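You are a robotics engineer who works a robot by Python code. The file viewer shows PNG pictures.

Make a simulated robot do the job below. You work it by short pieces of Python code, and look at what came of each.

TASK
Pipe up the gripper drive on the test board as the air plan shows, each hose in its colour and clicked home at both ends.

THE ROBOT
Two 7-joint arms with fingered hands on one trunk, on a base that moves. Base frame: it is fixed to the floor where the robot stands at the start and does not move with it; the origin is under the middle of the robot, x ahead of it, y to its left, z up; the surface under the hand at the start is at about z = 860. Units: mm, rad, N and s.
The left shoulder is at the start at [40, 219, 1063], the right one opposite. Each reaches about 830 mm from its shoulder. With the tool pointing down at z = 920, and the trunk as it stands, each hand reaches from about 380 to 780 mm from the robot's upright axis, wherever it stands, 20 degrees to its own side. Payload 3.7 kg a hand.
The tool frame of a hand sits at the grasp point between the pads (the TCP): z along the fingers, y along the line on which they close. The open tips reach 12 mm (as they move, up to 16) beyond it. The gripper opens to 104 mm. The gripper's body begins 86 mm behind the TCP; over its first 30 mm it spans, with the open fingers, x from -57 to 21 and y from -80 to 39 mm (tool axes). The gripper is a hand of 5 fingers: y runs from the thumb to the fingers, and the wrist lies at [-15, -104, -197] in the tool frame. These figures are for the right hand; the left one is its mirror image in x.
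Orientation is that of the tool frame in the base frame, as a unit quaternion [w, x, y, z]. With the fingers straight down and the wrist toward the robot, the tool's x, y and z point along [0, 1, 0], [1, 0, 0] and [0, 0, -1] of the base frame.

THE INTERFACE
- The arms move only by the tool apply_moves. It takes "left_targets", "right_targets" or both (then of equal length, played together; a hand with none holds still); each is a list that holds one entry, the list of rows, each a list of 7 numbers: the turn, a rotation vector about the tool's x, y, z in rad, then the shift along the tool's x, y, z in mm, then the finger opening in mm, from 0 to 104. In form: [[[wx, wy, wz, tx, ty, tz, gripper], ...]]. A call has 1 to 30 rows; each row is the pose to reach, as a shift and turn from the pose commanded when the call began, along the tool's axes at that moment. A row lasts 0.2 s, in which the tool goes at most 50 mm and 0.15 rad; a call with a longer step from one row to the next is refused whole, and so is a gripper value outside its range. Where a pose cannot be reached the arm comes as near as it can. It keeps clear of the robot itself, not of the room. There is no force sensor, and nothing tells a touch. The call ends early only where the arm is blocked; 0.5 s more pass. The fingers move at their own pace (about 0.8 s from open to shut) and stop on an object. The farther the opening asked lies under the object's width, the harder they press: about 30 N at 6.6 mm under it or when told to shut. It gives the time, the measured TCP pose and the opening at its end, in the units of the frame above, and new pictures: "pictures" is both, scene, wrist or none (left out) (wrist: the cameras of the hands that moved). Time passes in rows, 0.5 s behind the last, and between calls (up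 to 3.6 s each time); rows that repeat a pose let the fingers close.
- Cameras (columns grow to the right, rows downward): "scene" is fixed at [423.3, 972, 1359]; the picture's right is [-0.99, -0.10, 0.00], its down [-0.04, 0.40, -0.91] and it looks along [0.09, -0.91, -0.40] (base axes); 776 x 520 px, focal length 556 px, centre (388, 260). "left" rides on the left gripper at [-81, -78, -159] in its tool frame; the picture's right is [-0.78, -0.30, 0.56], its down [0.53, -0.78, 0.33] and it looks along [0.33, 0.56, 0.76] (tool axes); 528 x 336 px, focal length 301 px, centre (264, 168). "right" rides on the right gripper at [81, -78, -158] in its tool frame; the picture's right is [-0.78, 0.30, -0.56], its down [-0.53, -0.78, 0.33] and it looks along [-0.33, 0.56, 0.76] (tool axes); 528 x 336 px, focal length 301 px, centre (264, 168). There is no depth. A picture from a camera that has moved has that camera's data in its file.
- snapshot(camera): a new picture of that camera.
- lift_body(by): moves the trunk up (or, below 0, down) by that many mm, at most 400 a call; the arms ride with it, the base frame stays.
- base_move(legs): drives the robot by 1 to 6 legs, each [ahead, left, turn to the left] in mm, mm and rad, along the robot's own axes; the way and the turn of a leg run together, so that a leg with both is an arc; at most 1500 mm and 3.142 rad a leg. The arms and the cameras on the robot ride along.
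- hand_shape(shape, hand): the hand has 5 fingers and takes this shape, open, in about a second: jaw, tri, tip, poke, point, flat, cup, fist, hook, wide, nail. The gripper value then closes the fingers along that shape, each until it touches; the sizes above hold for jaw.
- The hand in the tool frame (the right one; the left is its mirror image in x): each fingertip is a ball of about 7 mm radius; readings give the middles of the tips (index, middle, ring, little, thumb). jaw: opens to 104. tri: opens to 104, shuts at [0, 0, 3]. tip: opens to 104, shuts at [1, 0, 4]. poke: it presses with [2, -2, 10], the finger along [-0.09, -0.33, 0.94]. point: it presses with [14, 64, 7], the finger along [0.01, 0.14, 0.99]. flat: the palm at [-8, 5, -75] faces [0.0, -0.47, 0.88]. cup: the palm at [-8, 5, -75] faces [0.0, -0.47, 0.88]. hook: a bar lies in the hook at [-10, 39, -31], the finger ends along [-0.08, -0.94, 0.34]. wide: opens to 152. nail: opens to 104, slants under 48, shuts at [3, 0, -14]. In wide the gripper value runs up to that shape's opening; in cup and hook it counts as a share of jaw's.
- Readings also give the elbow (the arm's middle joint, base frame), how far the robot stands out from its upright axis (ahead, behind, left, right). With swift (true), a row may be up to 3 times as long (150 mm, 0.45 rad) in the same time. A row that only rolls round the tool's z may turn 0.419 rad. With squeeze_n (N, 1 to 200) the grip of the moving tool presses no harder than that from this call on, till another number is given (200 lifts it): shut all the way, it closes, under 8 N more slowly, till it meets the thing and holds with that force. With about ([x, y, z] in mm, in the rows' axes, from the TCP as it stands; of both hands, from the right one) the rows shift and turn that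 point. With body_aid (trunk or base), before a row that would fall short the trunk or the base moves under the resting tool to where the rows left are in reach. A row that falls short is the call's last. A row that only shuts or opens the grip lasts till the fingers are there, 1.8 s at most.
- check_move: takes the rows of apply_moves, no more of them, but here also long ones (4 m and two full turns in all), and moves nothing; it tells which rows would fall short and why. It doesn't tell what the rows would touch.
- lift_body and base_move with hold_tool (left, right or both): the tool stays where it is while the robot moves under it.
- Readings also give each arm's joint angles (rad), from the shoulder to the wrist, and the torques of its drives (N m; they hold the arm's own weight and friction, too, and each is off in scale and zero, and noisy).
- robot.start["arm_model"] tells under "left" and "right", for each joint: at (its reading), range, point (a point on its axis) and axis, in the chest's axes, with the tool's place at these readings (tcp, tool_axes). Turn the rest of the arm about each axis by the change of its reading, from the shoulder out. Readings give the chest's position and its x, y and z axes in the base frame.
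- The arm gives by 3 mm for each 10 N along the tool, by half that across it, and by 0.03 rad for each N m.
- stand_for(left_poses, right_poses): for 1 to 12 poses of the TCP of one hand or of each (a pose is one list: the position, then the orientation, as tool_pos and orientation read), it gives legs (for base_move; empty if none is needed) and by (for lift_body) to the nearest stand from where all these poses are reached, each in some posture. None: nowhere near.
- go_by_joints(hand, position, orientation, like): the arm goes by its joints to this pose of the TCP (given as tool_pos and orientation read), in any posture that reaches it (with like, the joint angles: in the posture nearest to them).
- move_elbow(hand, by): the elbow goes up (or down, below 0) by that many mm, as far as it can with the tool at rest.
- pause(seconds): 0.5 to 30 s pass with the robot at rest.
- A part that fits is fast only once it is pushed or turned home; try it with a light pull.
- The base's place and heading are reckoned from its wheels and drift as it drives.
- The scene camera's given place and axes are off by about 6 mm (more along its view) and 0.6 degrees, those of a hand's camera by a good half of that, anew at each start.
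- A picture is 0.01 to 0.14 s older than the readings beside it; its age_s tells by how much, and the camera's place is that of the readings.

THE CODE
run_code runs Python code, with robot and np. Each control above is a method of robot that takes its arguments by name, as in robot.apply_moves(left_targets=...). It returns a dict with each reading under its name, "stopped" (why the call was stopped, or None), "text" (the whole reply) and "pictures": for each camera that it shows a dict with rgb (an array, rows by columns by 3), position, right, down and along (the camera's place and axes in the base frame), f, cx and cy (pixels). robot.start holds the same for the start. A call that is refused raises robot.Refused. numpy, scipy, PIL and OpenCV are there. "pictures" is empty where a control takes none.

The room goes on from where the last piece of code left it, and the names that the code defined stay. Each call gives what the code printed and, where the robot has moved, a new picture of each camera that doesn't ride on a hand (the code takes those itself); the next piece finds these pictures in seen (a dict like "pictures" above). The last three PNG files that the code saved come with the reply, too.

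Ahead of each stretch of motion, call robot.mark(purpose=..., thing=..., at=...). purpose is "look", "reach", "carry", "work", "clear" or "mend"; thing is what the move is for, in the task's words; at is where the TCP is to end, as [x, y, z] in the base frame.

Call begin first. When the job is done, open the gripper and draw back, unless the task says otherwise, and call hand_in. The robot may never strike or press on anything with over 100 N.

Request:
begin()

```text
The code runs in /workdir/runs/start0.
clock: 0.0
left_tool_pos: [500.5, 245.6, 1144.9]
left_orientation: [0.0, 0.707, 0.707, 0.0]
left_width: 103.7
left_shape: jaw
left_fingertips: [[-6.0, 57.5, 3.5], [10.7, 59.7, 4.6], [27.8, 59.9, -0.5], [42.6, 57.9, -18.8], [-0.1, -58.5, 2.1]]
left_joint angles: [1.73, 0.695, -0.78, 1.602, 1.178, -2.012, 0.668]
left_joint torques: [12.61, -1.22, 4.16, -0.62, -0.51, 0.59, -0.07]
left_elbow: [286.9, 409.4, 1119.5]
right_tool_pos: [559.8, -186.8, 1213.9]
right_orientation: [0.0, 0.707, 0.707, -0.001]
right_width: 103.6
right_shape: jaw
right_fingertips: [[5.4, 58.5, 2.7], [-10.9, 59.3, 3.5], [-28.3, 59.2, 0.2], [-42.9, 57.2, -18.8], [0.2, -59.2, 1.9]]
right_joint angles: [1.892, 0.339, -0.731, 1.1, 0.906, -2.014, 0.473]
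right_joint torques: [18.42, -0.51, 2.06, 2.03, -0.38, 0.92, 0.07]
right_elbow: [324.6, -313.3, 1173.1]
trunk travel left (down, up): [-300.0, 171.0]
robot x, y, heading: [0.5, 2.6, -0.002]
stands out: [636.0, 398.0, 492.0, 389.0]
chest position: [1.3, 0.8, 1061.9]
chest axes: [[1.0, 0.0, -0.0023], [0.0, 1.0, -0.0005], [0.0023, 0.0005, 1.0]]
at 0 s; pictures: scene
```

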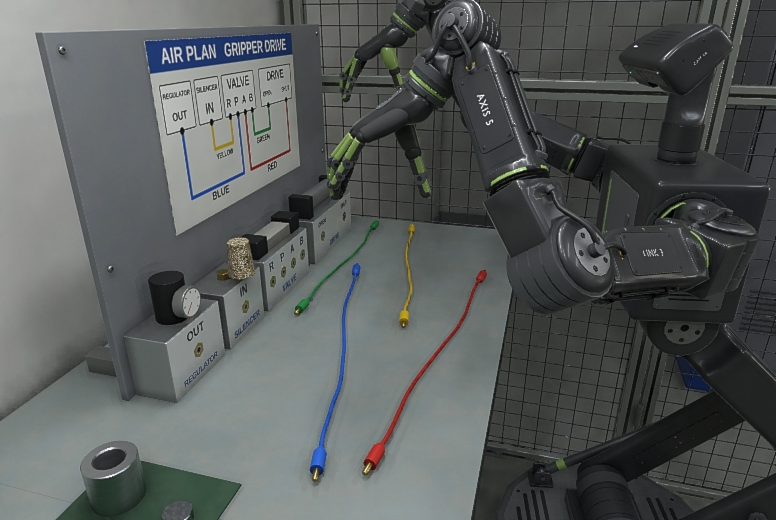

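```python
import numpy as np, cv2
from PIL import Image
print(robot.start.keys())
print(robot.start['arm_model'])
P={}
for c in ['scene','left','right']:
    r=robot.snapshot(camera=c)
    P[c]=r['pictures'][c]
    print(c,{k:v for k,v in P[c].items() if k!='rgb'})
def save(p,name,scale=2,box=None):
    im=Image.fromarray(p['rgb'] if isinstance(p,dict) else p)
    if box: im=im.crop(box)
    im=im.resize((int(im.width*scale),int(im.height*scale)),Image.LANCZOS)
    im.save(name)
save(P['scene'],'s.png',2);save(P['left'],'l.png',2);save(P['right'],'r.png',2)
```

```text
dict_keys(['stopped', 'text', 'clock', 'left_tool_pos', 'left_orientation', 'left_width', 'left_shape', 'left_fingertips', 'left_joint angles', 'left_joint torques', 'left_elbow', 'right_tool_pos', 'right_orientation', 'right_width', 'right_shape', 'right_fingertips', 'right_joint angles', 'right_joint torques', 'right_elbow', 'trunk travel left (down, up)', 'robot x, y, heading', 'stands out', 'chest position', 'chest axes', 'pictures', 'arm_model'])
{'left': {'at': [1.73032, 0.69499, -0.78086, 1.60239, 1.17757, -2.01271, 0.66898], 'range': [[-1.15192, 2.96706], [-0.40143, 2.56563], [-2.56563, 2.56563], [0.03491, 2.51327], [-2.86234, 2.86234], [-2.00713, 2.00713], [-3.00197, 3.00197]], 'point': [[37.6, 150.1, 0.7], [37.6, 218.6, 0.8], [109.7, 279.6, 12.6], [284.6, 410.9, 55.6], [328.7, 370.8, 130.6], [389.7, 259.1, 283.8], [422.9, 259.2, 240.0]], 'axis': [[0.0, -1.0, -0.0005], [-0.1611, -0.0005, 0.9869], [-0.758, -0.6404, -0.1241], [0.5624, -0.5452, -0.6217], [-0.3063, 0.561, -0.7691], [-0.4939, -0.7843, -0.3753], [-0.6046, -0.0004, 0.7965]], 'slides': [False, False, False, False, False, False, False], 'tcp': [494.8, 244.2, 86.9], 'tool_axes': [[-0.0001, 1.0, 0.0004], [1.0, 0.0001, 0.0035], [0.0035, 0.0004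, -1.0]]}, 'right': {'at': [1.89124, 0.33772, -0.73042, 1.10043, 0.906, -2.01376, 0.47246], 'range': [[-1.15192, 2.96706], [-0.40143, 2.56563], [-2.56563, 2.56563], [0.03491, 2.51327], [-2.86234, 2.86234], [-2.00713, 2.00713], [-3.00197, 3.00197]], 'point': [[37.6, -151.1, 0.6], [37.6, -219.7, 0.6], [122.7, -251.2, 29.0], [320.9, -312.2, 111.0], [372.8, -285.4, 186.9], [448.9, -203.6, 351.7], [482.1, -203.6, 307.9]], 'axis': [[0.0, -1.0, -0.0005], [0.3172, 0.0005, -0.9484], [0.8948, -0.3315, 0.2991], [-0.4457, -0.7031, 0.5541], [0.3818, 0.4106, 0.828], [0.3623, -0.8907, 0.2745], [0.6045, 0.0004, -0.7966]], 'slides': [False, False, False, False, False, False, False], 'tcp': [554.0, -188.5, 154.8], 'tool_axes': [[0.0002, 1.0, 0.0006], [1.0, -0.0002, 0.0034], [0.0034, 0.0006, -1.0]]}}
scene {'position': array([ 423.3,  972. , 1359. ]), 'right': array([-0.995 , -0.0996,  0.    ]), 'down': array([-0.0402,  0.4021, -0.9147]), 'along': array([ 0.0911, -0.9102, -0.4041]), 'f': 555.8, 'cx': 388.0, 'cy': 260.0, 'age_s': 0.053}
left {'position': array([ 422.1,  164.7, 1303.7]), 'right': array([-0.2972, -0.7774, -0.5544]), 'down': array([-0.777 ,  0.5342, -0.3328]), 'along': array([ 0.5548,  0.3319, -0.7629]), 'f': 300.7, 'cx': 264.0, 'cy': 168.0, 'age_s': 0.035}
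right {'position': array([ 480.1, -104.7, 1373.1]), 'right': array([ 0.2972, -0.775 ,  0.5577]), 'down': array([-0.7768, -0.5359, -0.3307]), 'along': array([ 0.5552, -0.335 , -0.7613]), 'f': 300.7, 'cx': 264.0, 'cy': 168.0, 'age_s': 0.047}
at 0 s; pictures: s.png, l.png, r.png
```

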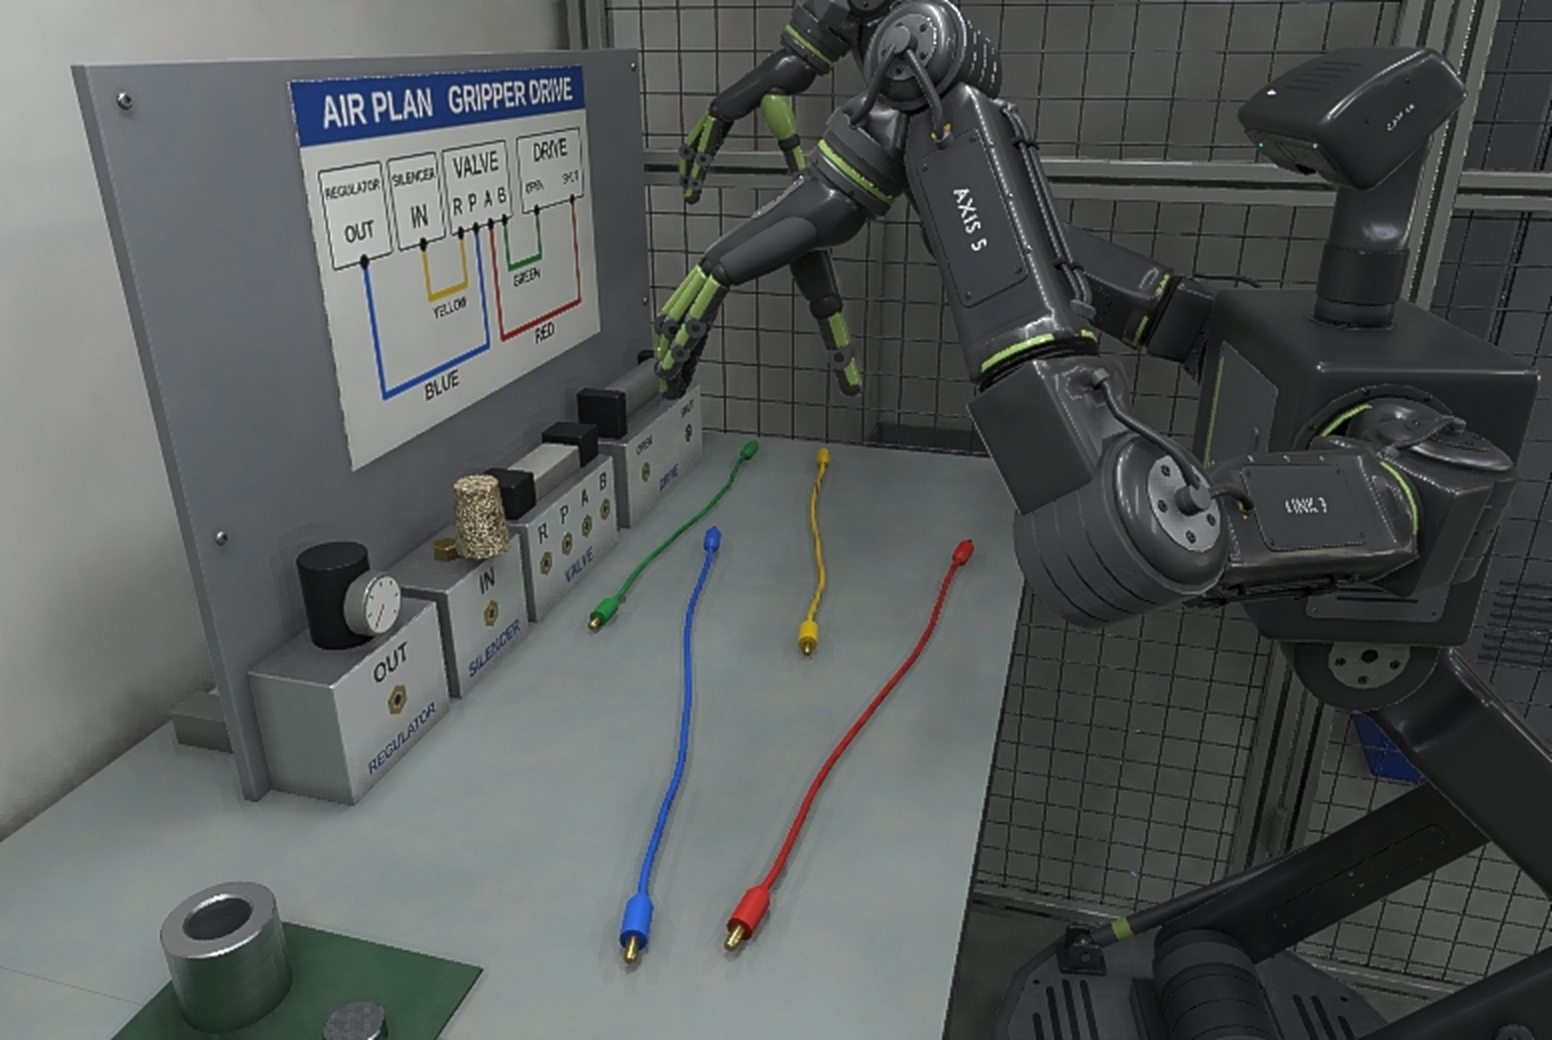

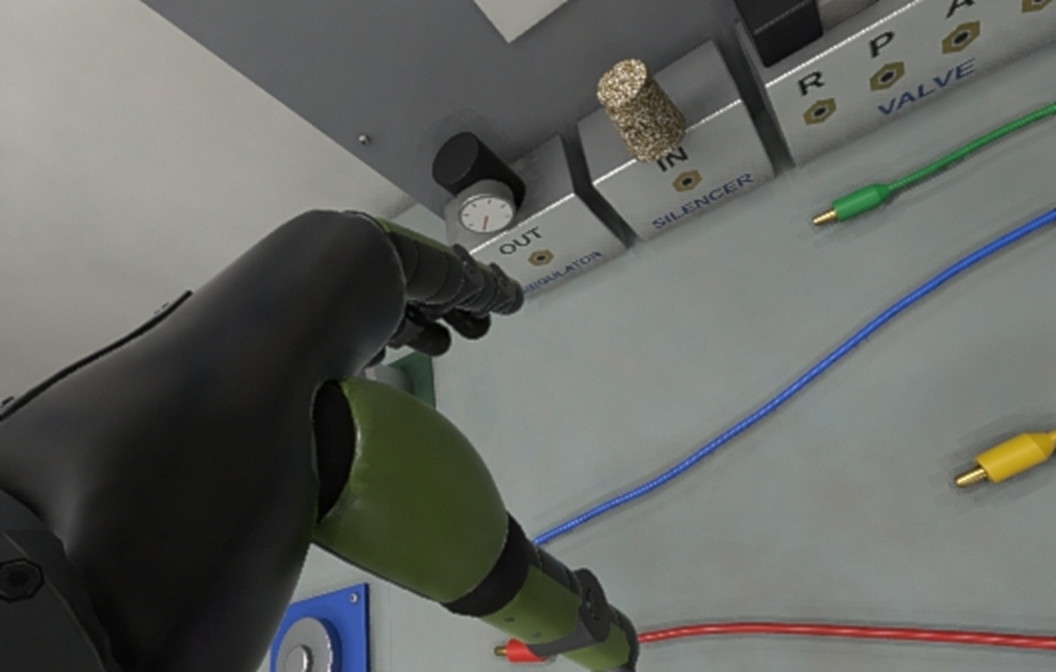

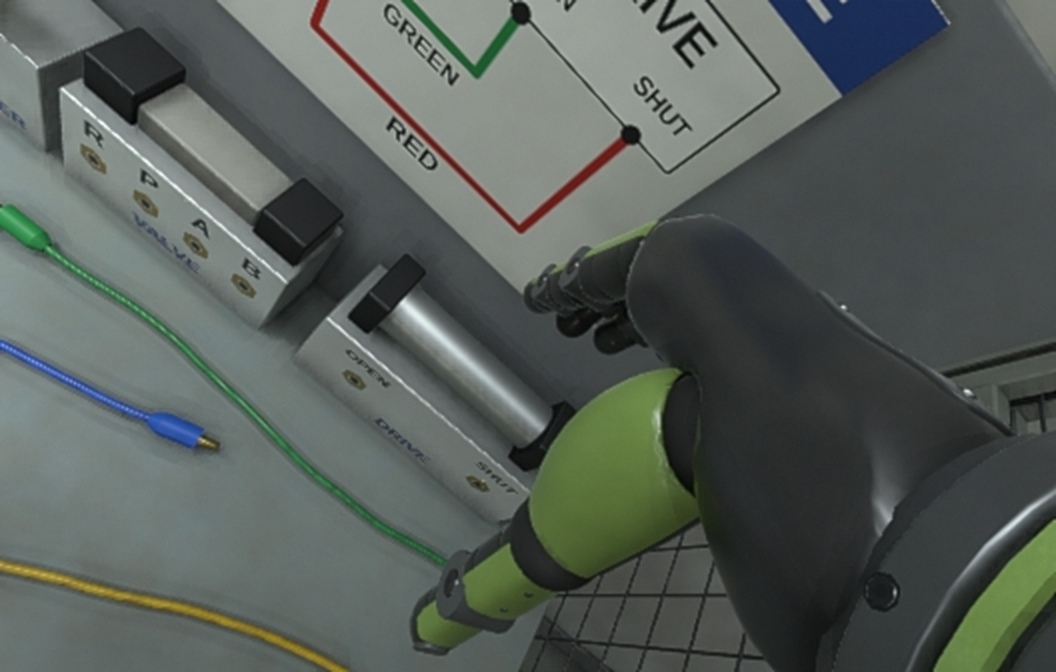

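```python
save(P['scene'],'a.png',6,(135,25,315,245));save(P['scene'],'b.png',6,(160,180,400,380));save(P['left'],'c.png',5,(220,0,528,170))
```

```text
at 0 s; pictures: a.png, b.png, c.png
```

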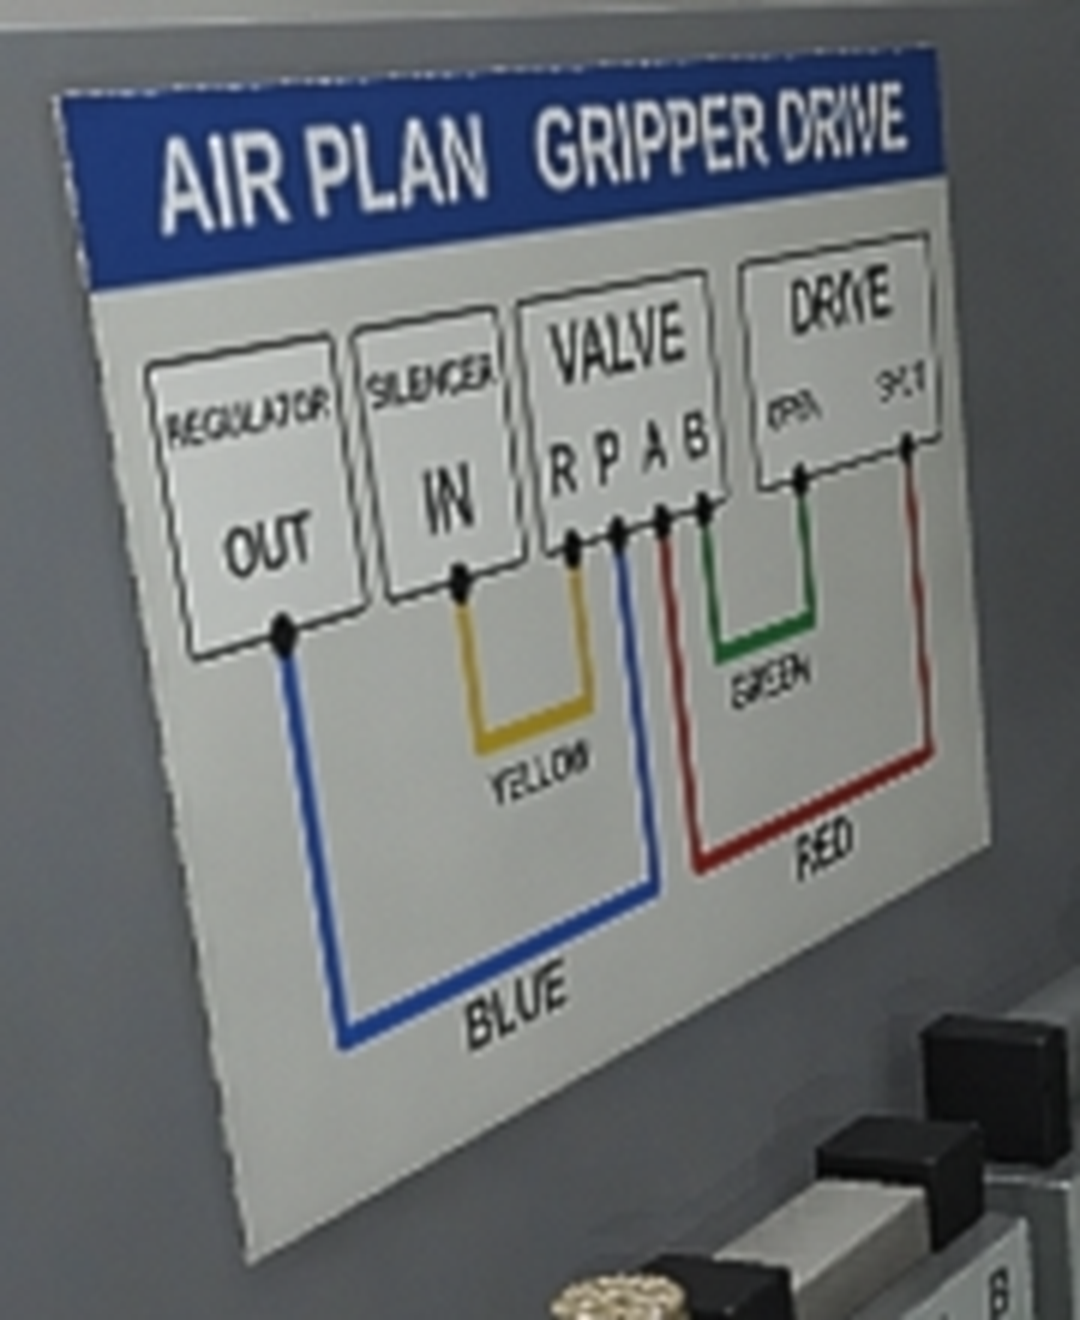

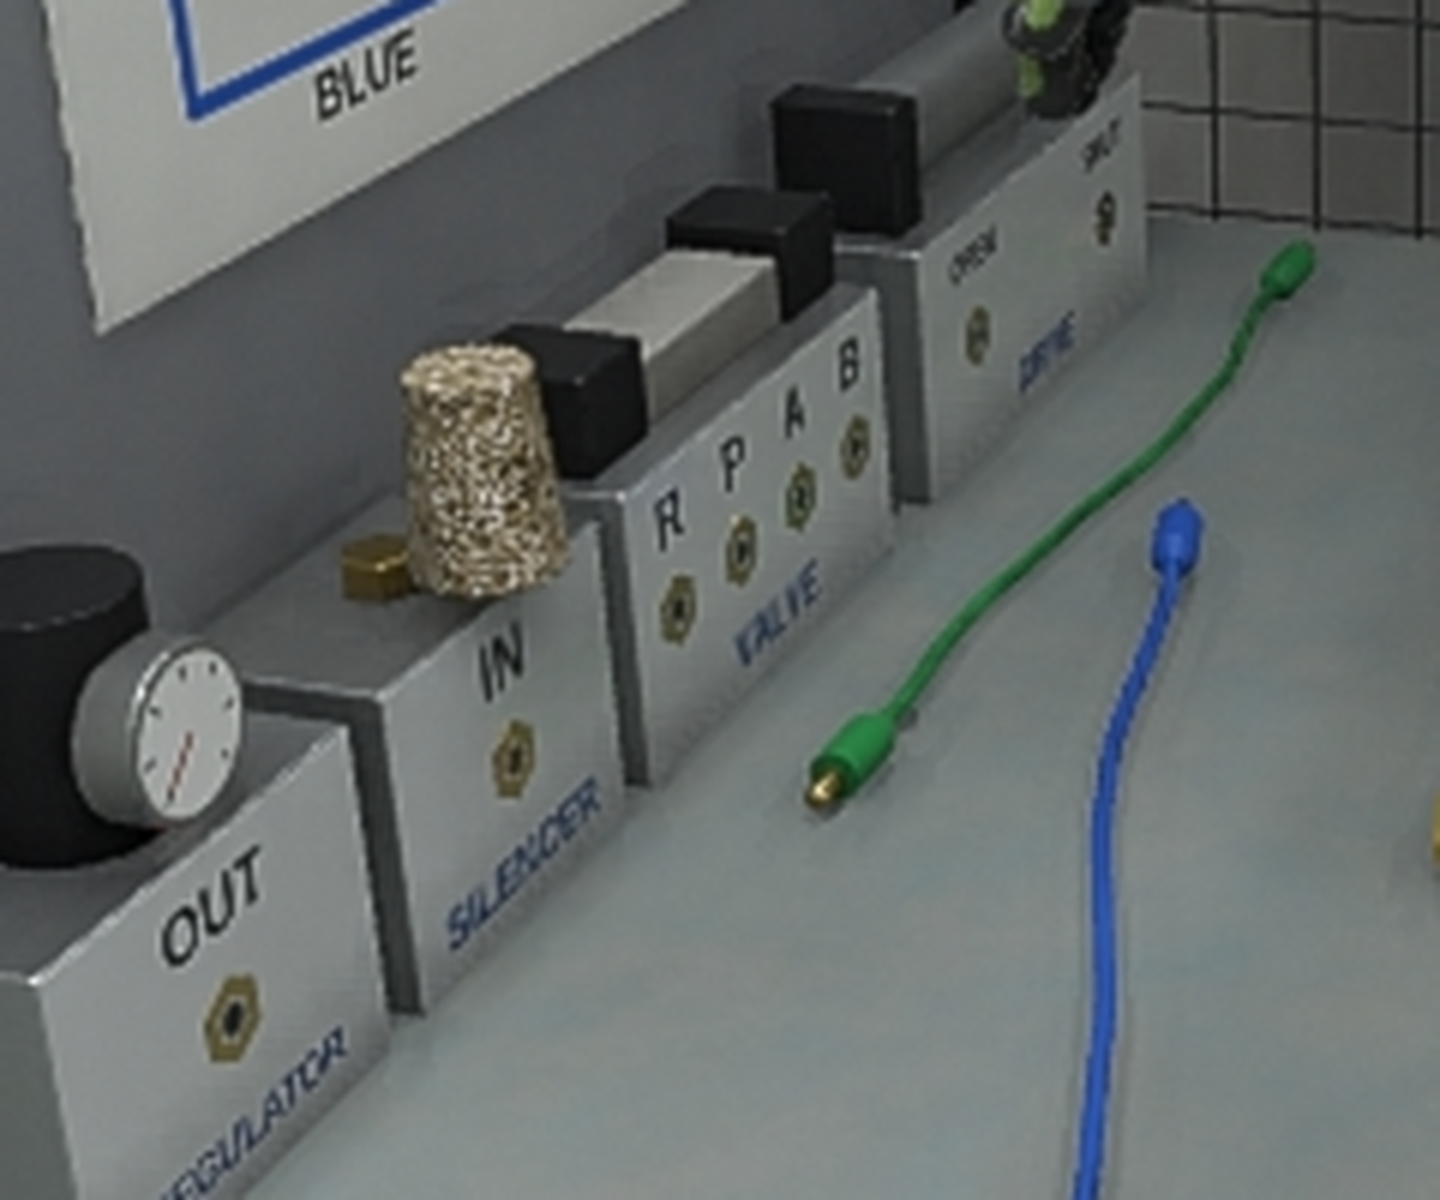

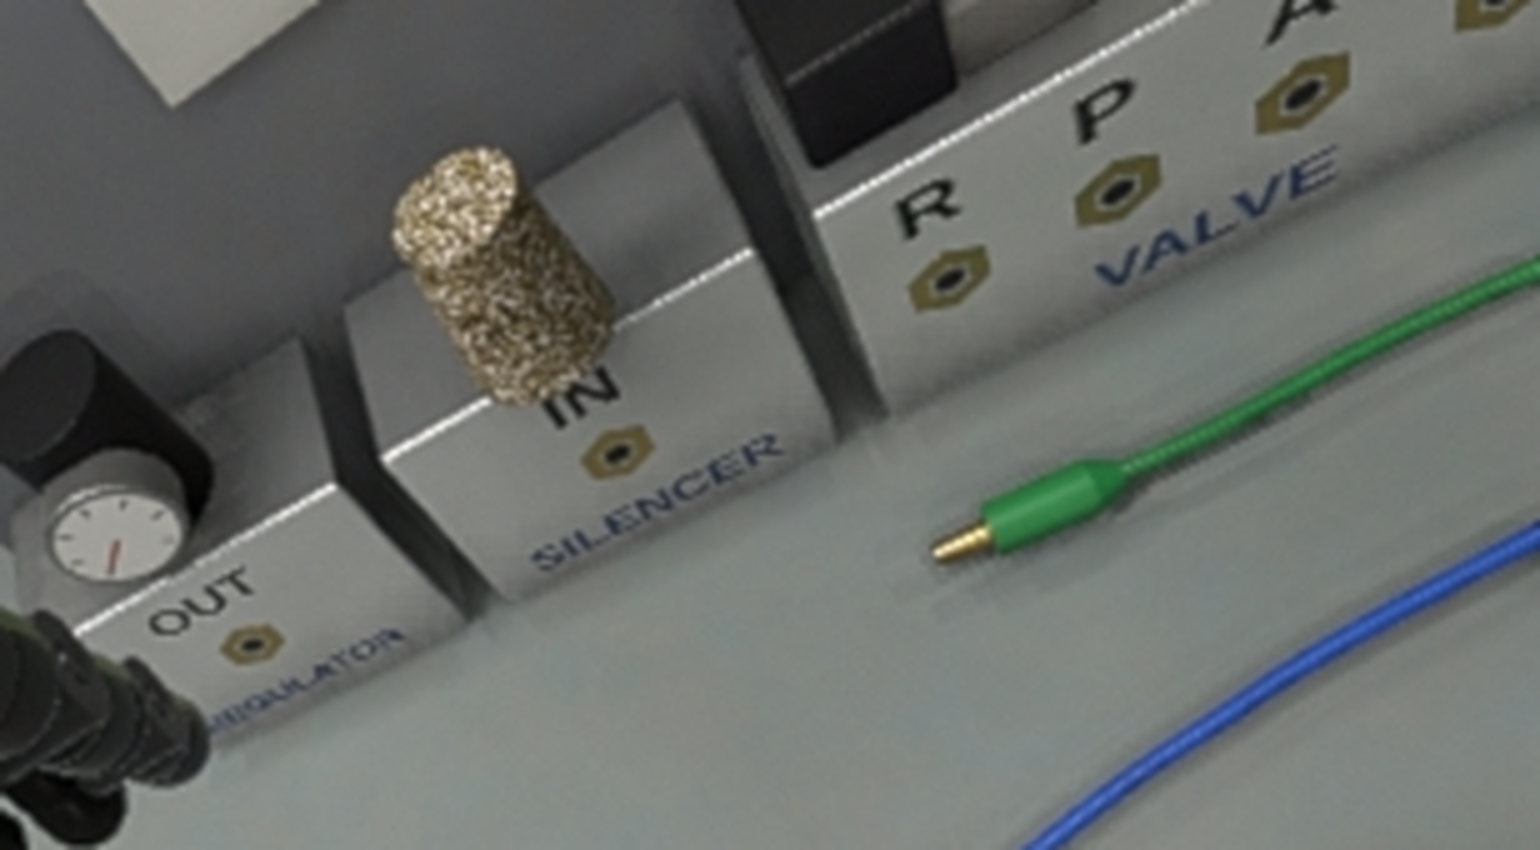

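```python
def ray(p,uv):
    d=p['along']+p['right']*(uv[0]-p['cx'])/p['f']+p['down']*(uv[1]-p['cy'])/p['f']
    return np.array(p['position'],float),d/np.linalg.norm(d)
def proj(p,X):
    d=np.array(X,float)-p['position']
    z=d@p['along']
    return np.stack([p['cx']+p['f']*(d@p['right'])/z,p['cy']+p['f']*(d@p['down'])/z],-1)
def tri(obs):
    A=np.zeros((3,3));b=np.zeros(3)
    for p,uv in obs:
        o,d=ray(p,uv);M=np.eye(3)-np.outer(d,d);A+=M;b+=M@o
    X=np.linalg.solve(A,b)
    return X,[np.round(proj(p,X)-uv,1) for p,uv in obs]
def onz(p,uv,z):
    o,d=ray(p,uv);return o+d*(z-o[2])/d[2]
np.set_printoptions(precision=3,suppress=True,linewidth=160)
S=dict(OUT=(199.0,349.5),IN=(245.7,306.7),R=(273.0,281.5),P=(283.7,271.7),A=(293.3,262.8),B=(302.5,254.5),OPEN=(323.0,235.8),SHUT=(344.2,216.2))
L=dict(OUT=(270.6,129.0),IN=(343.6,90.8),R=(409.8,55.8),P=(443.6,38.2),A=(480.4,19.0))
Rr=dict(R=(46.5,79.5),P=(73,102),A=(97.5,122.5),B=(122,143),OPEN=(177,189.5),SHUT=(239,241.5))
for k in S:
    obs=[(P['scene'],S[k])]
    if k in L: obs.append((P['left'],L[k]))
    if k in Rr: obs.append((P['right'],Rr[k]))
    print(k,*tri(obs))
    if k in L and k in Rr: print('   LR',*tri(obs[1:]))
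print('green tip',tri([(P['scene'],(160+820/6,180+795/6)),(P['left'],(220+935/5,552/5))]))
print('yellow tip',tri([(P['scene'],(807/2,652/2)),(P['left'],(957/2,482/2))]))
print('red tip',tri([(P['scene'],(731/2,944/2)),(P['left'],(496/2,651/2))]))
save(P['right'],'a.png',5,(0,40,280,300));save(P['scene'],'b.png',6,(280,400,420,500));save(P['scene'],'c.png',6,(330,200,510,350))
```

```text
OUT [775.33  298.901 902.848] [array([-0.9, -0.7]), array([0.5, 0.8])]
IN [751.212 159.362 900.422] [array([-0.5, -0.4]), array([0.4, 0.6])]
R [730.474  60.966 903.249] [array([ 0.3, -1.1]), array([-2.3,  2.2]), array([2.1, 1.3])]
   LR [724.035  59.844 913.814] [array([-0.4, -0.3]), array([-0.1,  0.5])]
P [722.052  16.127 903.074] [array([ 0.5, -1.1]), array([-2.9,  2.4]), array([2. , 1.2])]
   LR [715.484  15.923 913.941] [array([-0.6, -0.3]), array([-0.2,  0.6])]
A [713.83  -27.554 903.262] [array([ 0.7, -1.2]), array([-4.2,  2.9]), array([2.1, 1.5])]
   LR [706.283 -26.716 915.848] [array([-1. , -0.6]), array([-0.3,  1. ])]
B [706.664 -68.993 901.542] [array([-0., -0.]), array([-0. ,  0.1])]
OPEN [ 686.251 -179.028  901.32 ] [array([-0., -0.]), array([-0.,  0.])]
SHUT [ 661.641 -318.442  900.219] [array([0.1, 0. ]), array([ 0.1, -0.1])]
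green tip (array([679.797, 100.268, 860.044]), [array([-0.6, -0.3]), array([0.4, 0.7])])
yellow tip (array([478.722, 131.444, 860.711]), [array([0.8, 0.1]), array([-0.8, -1.1])])
red tip (array([500.087, 479.293, 866.315]), [array([-0.7, -0.2]), array([0.2, 0.6])])
at 0 s; pictures: a.png, b.png, c.png
```

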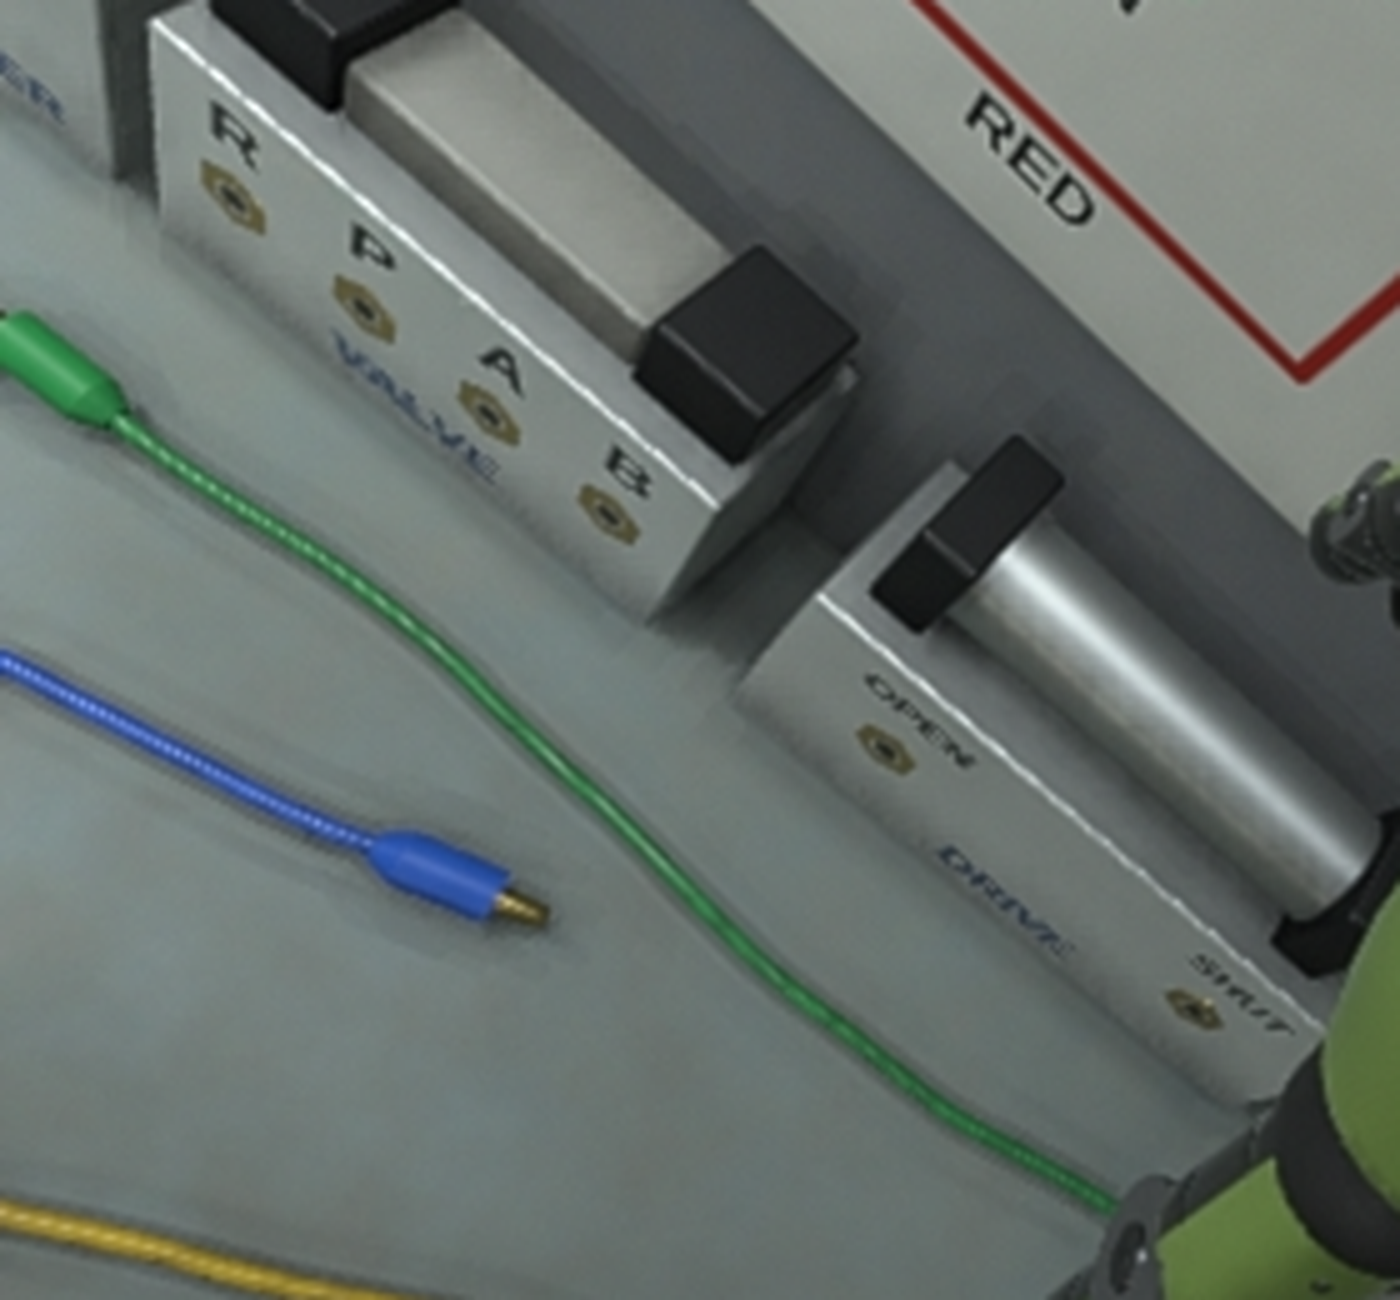

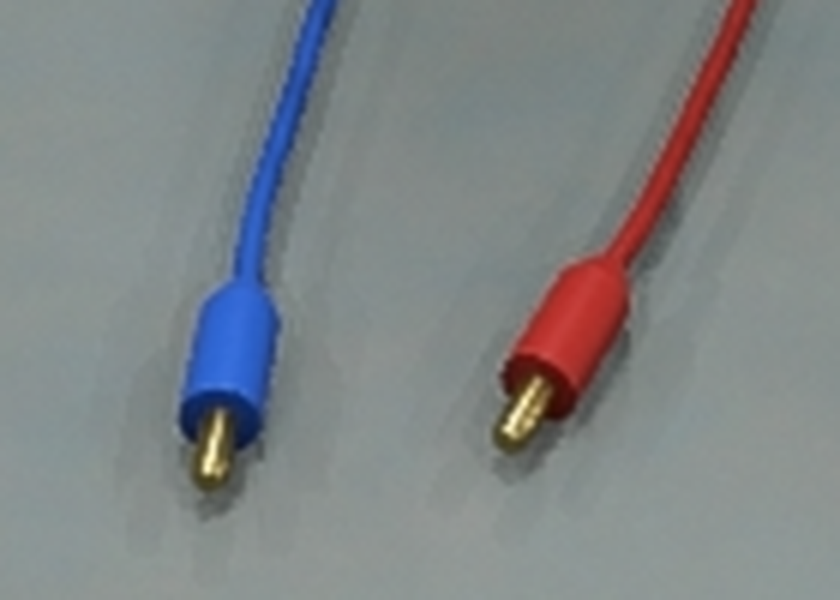

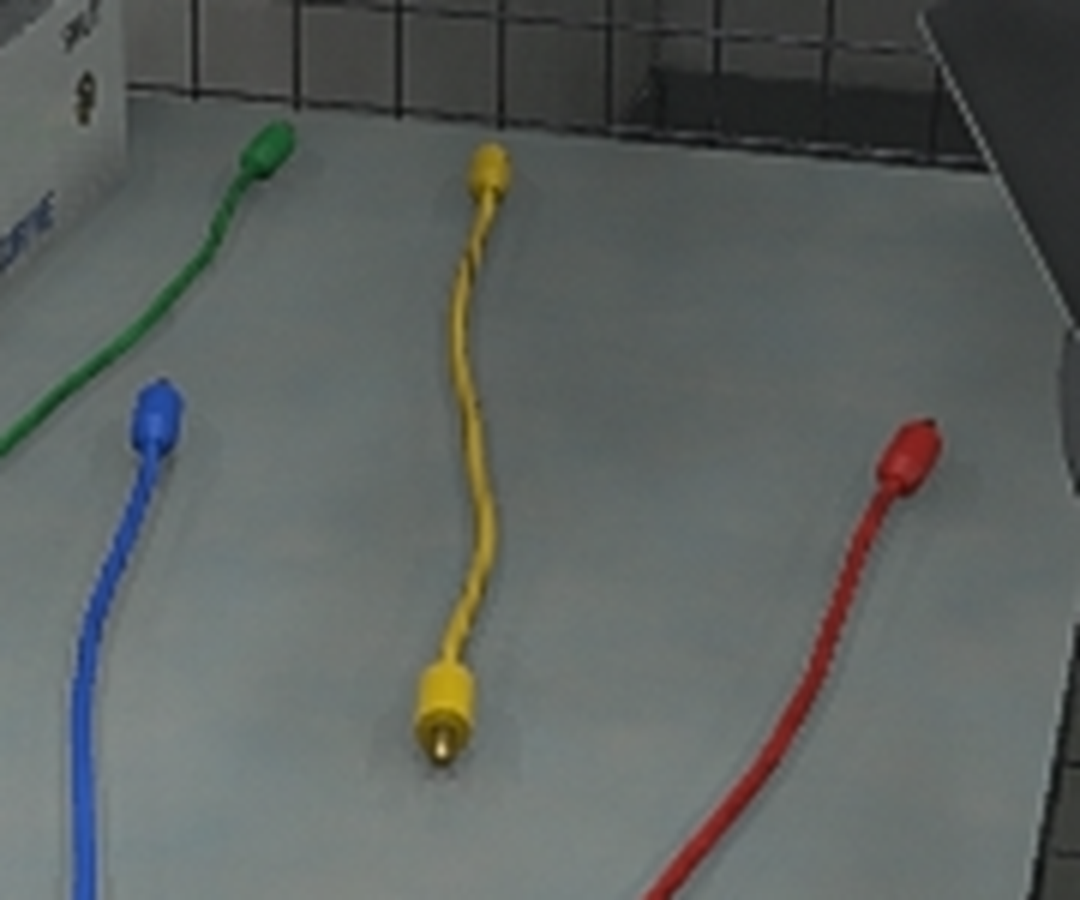

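```python
sc=P['scene']
def z6(b,uv,s=6): return (b[0]+uv[0]/s,b[1]+uv[1]/s)
pl={'blueL':(z6((280,400),(220,417)),z6((280,400),(248,280)),z6((280,400),(208,480))),
'redL':(z6((280,400),(537,388)),z6((280,400),(615,258)),z6((280,400),(508,442))),
'yellowL':(z6((330,200),(442,735)),z6((330,200),(450,662)),z6((330,200),(440,757))),
'greenL':(z6((160,180),(832,780)),z6((160,180),(893,712)),z6((160,180),(820,795))),
'blueR':(z6((330,200),(160,400)),z6((330,200),(153,450)),z6((330,200),(162,383))),
'redR':(z6((330,200),(920,440)),z6((330,200),(893,485)),z6((330,200),(930,424))),
'yellowR':(z6((330,200),(490,160)),z6((330,200),(488,195)),z6((330,200),(491,150))),
'greenR':(z6((330,200),(279,135)),z6((330,200),(252,170)),z6((330,200),(286,127)))}
for k,v in pl.items(): print(k,[onz(sc,u,865).round(0) for u in v])
for nm,uv in dict(edge1=(472,519),edge2=(512,300),far1=(355,216),far2=(495,229),back1=(0,420),back2=(88,362),reg_bl=(176,401),bd=(127,400),mat=(241,484),ring=(112,510)).items(): print(nm,onz(sc,uv,858).round(0))
l=P['left'];r=P['right']
print('green L cam',[onz(l,(220+u/5,v/5),866).round(1) for u,v in [(935,552),(990,527),(1125,472)]])
print('green dia',np.linalg.norm(onz(l,(220+1030/5,482/5),866)-onz(l,(220+1050/5,532/5),866)))
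print('blue R cam',[onz(r,(u/5,40+v/5),866).round(1) for u,v in [(550,915),(497,897),(372,850)]])
print('yellow L cam',[onz(l,(u/2,v/2),866).round(1) for u,v in [(957,482),(985,470),(1052,440)]])
print('dia',np.linalg.norm(onz(sc,z6((280,400),(178,417)),866)-onz(sc,z6((280,400),(263,417)),866)), np.linalg.norm(onz(sc,z6((280,400),(192,450)),866)-onz(sc,z6((280,400),(232,452)),866)))
save(l,'a.png',8,(440,190,528,270));save(l,'b.png',8,(230,290,340,336))
```

```text
blueL [array([558., 480., 865.]), array([560., 442., 865.]), array([556., 496., 865.])]
redL [array([496., 466., 865.]), array([485., 428., 865.]), array([500., 481., 865.])]
yellowL [array([480., 126., 865.]), array([481.,  82., 865.]), array([480., 139., 865.])]
greenL [array([675., 101., 865.]), array([666.,  55., 865.]), array([676., 110., 865.])]
blueR [array([598., -99., 865.]), array([594., -57., 865.]), array([ 599., -114.,  865.])]
redR [array([330., -92., 865.]), array([341., -55., 865.]), array([ 326., -106.,  865.])]
yellowR [array([ 496., -356.,  865.]), array([ 494., -314.,  865.]), array([ 496., -368.,  865.])]
greenR [array([ 588., -377.,  865.]), array([ 595., -334.,  865.]), array([ 587., -388.,  865.])]
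edge1 [376. 527. 858.]
edge2 [281.   9. 858.]
far1 [ 655. -442.  858.]
far2 [ 284. -379.  858.]
back1 [1004.  428.  858.]
back2 [967. 286. 858.]
reg_bl [786. 365. 858.]
bd [856. 370. 858.]
mat [642. 504. 858.]
ring [772. 554. 858.]
green L cam [array([677.7, 101. , 866. ]), array([674.8,  85.2, 866. ]), array([666.2,  49.7, 866. ])]
green dia 18.48085505507017
blue R cam [array([ 599.6, -121.2,  866. ]), array([ 597.4, -105.8,  866. ]), array([593.5, -70.2, 866. ])]
yellow L cam [array([476.6, 131.9, 866. ]), array([476.3, 116.1, 866. ]), array([476.3,  79.7, 866. ])]
dia 16.779188192865693 7.877267446112286
at 0 s; pictures: a.png, b.png
```

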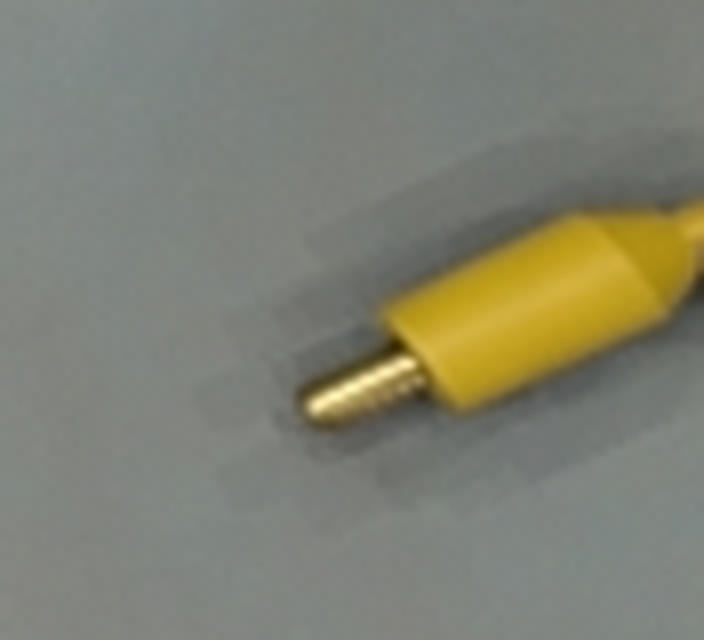

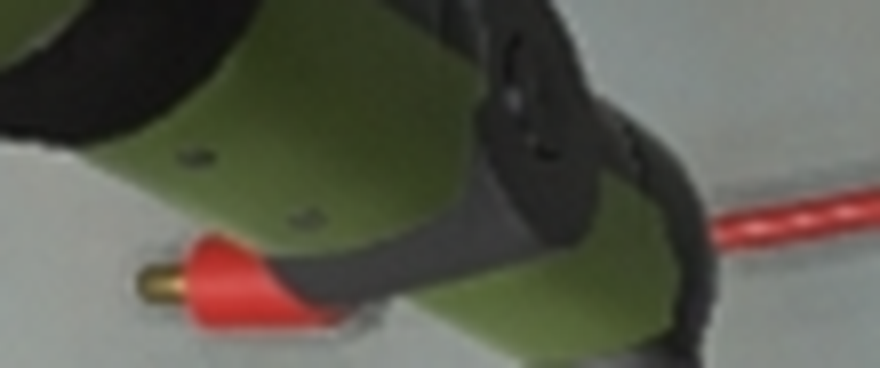

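```python
from scipy.spatial.transform import Rotation as Rot
for nm,uv in dict(f1=(490,441),f2=(560,452),f3=(620,463),b1=(500,505),b2=(540,462)).items(): print(nm,onz(sc,uv,0).round(0),onz(sc,uv,200).round(0))
print('cam L in scene',proj(sc,P['left']['position']),'cam R',proj(sc,P['right']['position']))
print('silencer top',tri([(sc,(160+470/6,180+372/6)),(l,(220+455/5,200/5))]))
print('silencer bottom',tri([(sc,(160+490/6,180+562/6)),(l,(220+548/5,350/5))]))
print('gauge',tri([(sc,(160+190/6,180+733/6)),(l,(220+118/5,535/5))]))
print('valve top left front',tri([(sc,(160+622/6,180+497/6)),(l,(220+817/5,215/5))]))
print('sil top left front',tri([(sc,(160+383/6,180+702/6)),(l,(220+385/5,460/5))]))
print('screw',tri([(sc,(221/2,537/2)),(l,(364/2,140/2))]))
print('plan corner',tri([(sc,(352/2,470/2)),(l,(220+175/5,105/5))]))
print('knob',onz(l,(300/2,660/2),880),onz(l,(366/2,584/2),865))
g=(np.clip((sc['rgb']/255.)**0.55,0,1)*255).astype(np.uint8)
save(g,'a.png',4,(440,250,776,520));save(g,'b.png',5,(310,0,560,220))
```

```text
f1 [ 221. -572.    0.] [ 251. -345.  200.]
f2 [ -12. -542.    0.] [  52. -319.  200.]
f3 [-201. -510.    0.] [-109. -292.  200.]
b1 [ 209. -296.    0.] [ 241. -109.  200.]
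b2 [  62. -488.    0.] [ 115. -273.  200.]
cam L in scene [447.909  58.848] cam R [416.782   5.718]
silencer top (array([ 752.269,  158.149, 1021.325]), [array([-1.2, -1.4]), array([1.2, 2. ])])
silencer bottom (array([750.226, 159.474, 962.092]), [array([0.3, 0.2]), array([-0.2, -0.2])])
gauge (array([775.31 , 298.658, 983.32 ]), [array([-1.2, -1.2]), array([0.9, 1.3])])
valve top left front (array([739.371,  81.477, 949.008]), [array([-0.5, -0.5]), array([0.5, 0.9])])
sil top left front (array([762.469, 217.928, 950.074]), [array([-1.1, -1. ]), array([0.8, 1.3])])
screw (array([ 855.223,  345.681, 1055.131]), [array([-1.4, -1.9]), array([1.2, 1.6])])
plan corner (array([ 830.966,  205.682, 1048.383]), [array([-0.8, -1.1]), array([0.8, 1.3])])
knob [566.15  693.981 880.   ] [605.834 609.711 865.   ]
at 0 s; pictures: a.png, b.png
```

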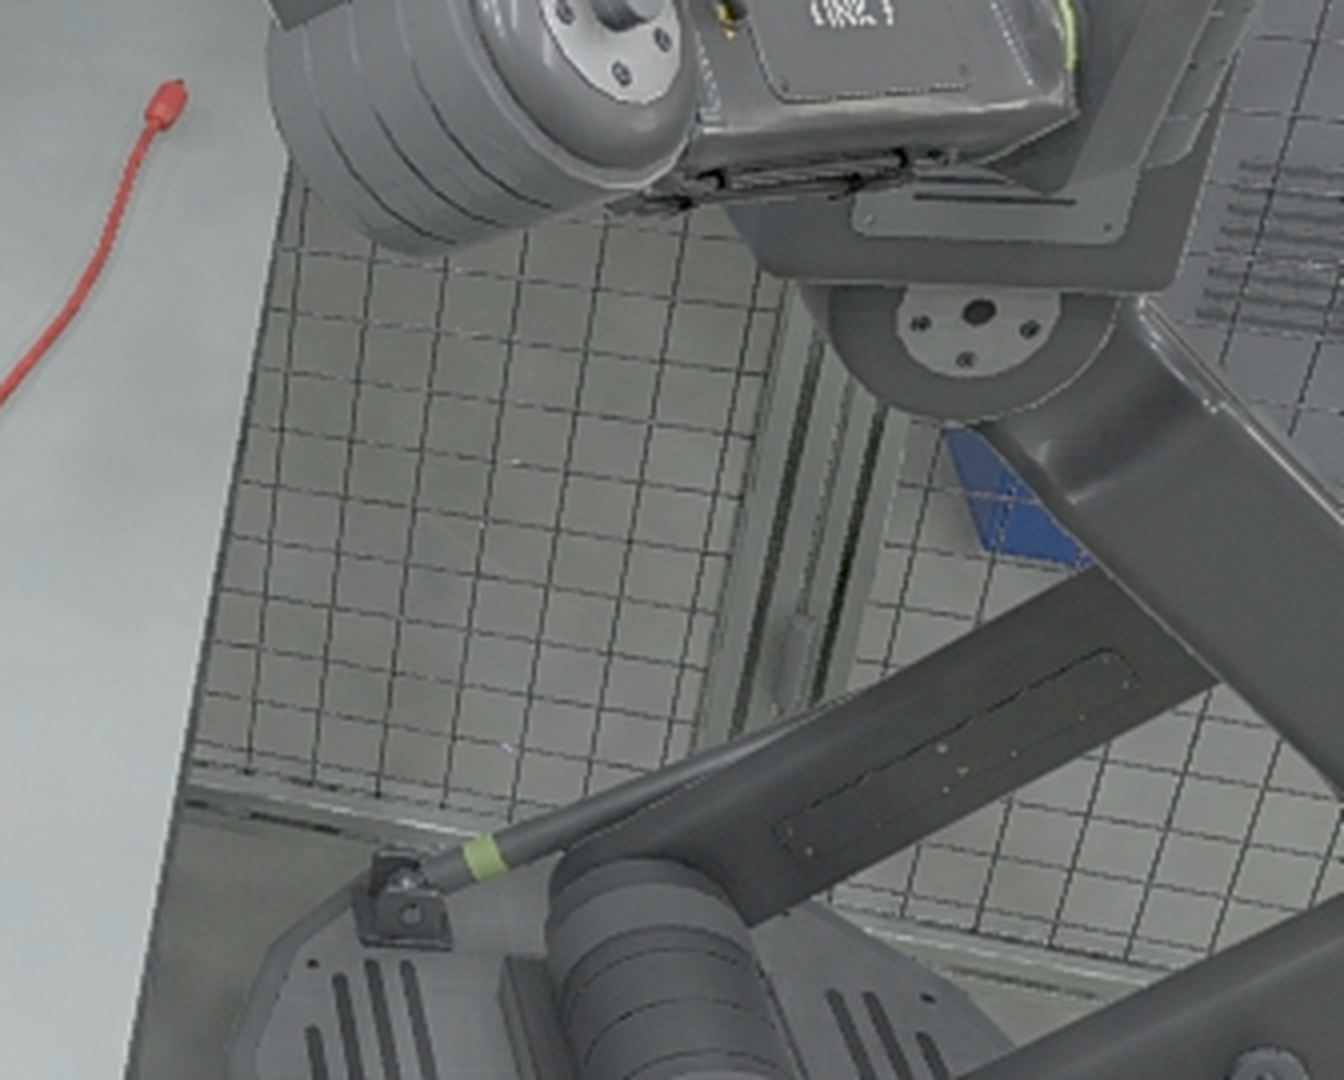

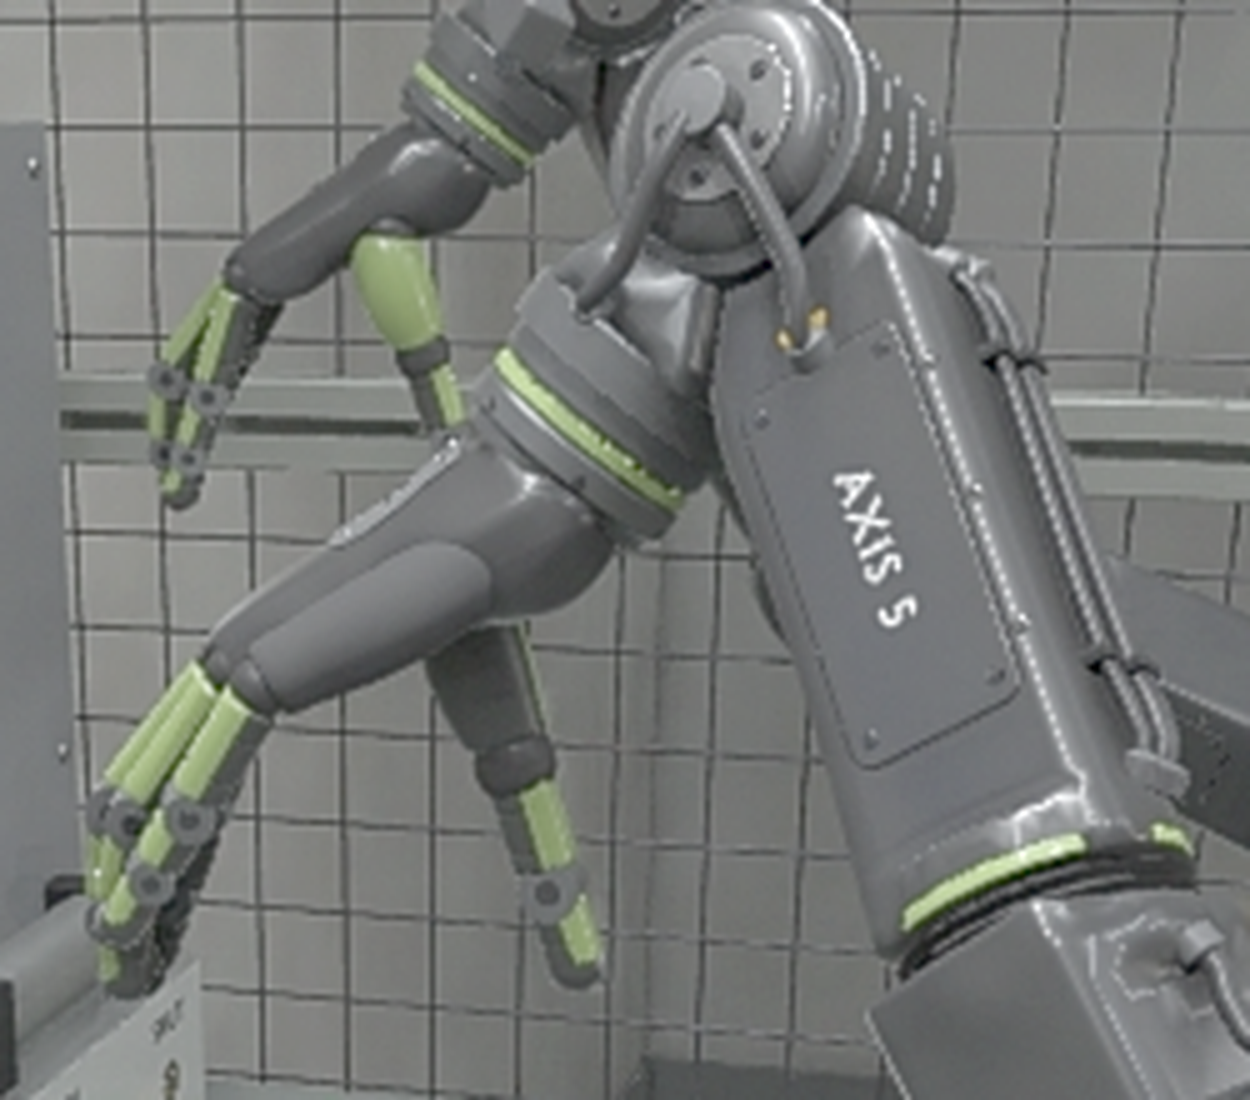

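```python
robot.mark(purpose='reach',thing='blue hose',at=[559,465,868])
r1=robot.hand_shape(shape='tip',hand='left')
print(r1['text'])
q=robot.snapshot(camera='left')['pictures']['left'];s2=robot.snapshot(camera='scene')['pictures']['scene']
def gam(p,g=0.6): return (np.clip((p['rgb']/255.)**g,0,1)*255).astype(np.uint8)
save(gam(q),'a.png',2);save(gam(s2),'b.png',6,(300,40,500,220));save(gam(r),'c.png',4,(250,140,528,336))
```

```text
clock: 0.9
left_tool_pos: [501.1, 246.6, 1146.6]
left_orientation: [0.0, 0.707, 0.707, -0.001]
left_width: 103.3
left_shape: tip
left_fingertips: [[-0.4, 58.6, 2.4], [8.4, -3.7, -41.9], [24.9, -7.4, -49.5], [35.4, -8.5, -56.6], [-0.1, -58.5, 2.1]]
left_joint angles: [1.73, 0.696, -0.78, 1.6, 1.178, -2.012, 0.668]
left_joint torques: [12.88, -1.04, 4.2, -0.74, -0.54, 0.57, -0.08]
left_elbow: [288.1, 411.0, 1111.2]
right_tool_pos: [559.4, -187.1, 1214.0]
right_orientation: [0.0, 0.707, 0.707, -0.001]
right_width: 103.6
right_shape: jaw
right_fingertips: [[5.4, 58.5, 2.7], [-10.9, 59.3, 3.5], [-28.3, 59.2, 0.2], [-42.9, 57.2, -18.8], [0.2, -59.2, 1.9]]
right_joint angles: [1.892, 0.339, -0.73, 1.1, 0.906, -2.016, 0.471]
right_joint torques: [17.91, -0.22, 1.95, 2.19, -0.4, 0.99, 0.1]
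right_elbow: [323.5, -310.9, 1171.3]
trunk travel left (down, up): [-300.0, 171.0]
robot x, y, heading: [0.5, 2.6, -0.002]
stands out: [635.0, 398.0, 492.0, 389.0]
chest position: [1.3, 0.8, 1061.9]
chest axes: [[1.0, 0.0, -0.0022], [0.0, 1.0, -0.0005], [0.0022, 0.0005, 1.0]]
at 1 s; pictures: scene, a.png, b.png, c.png
```

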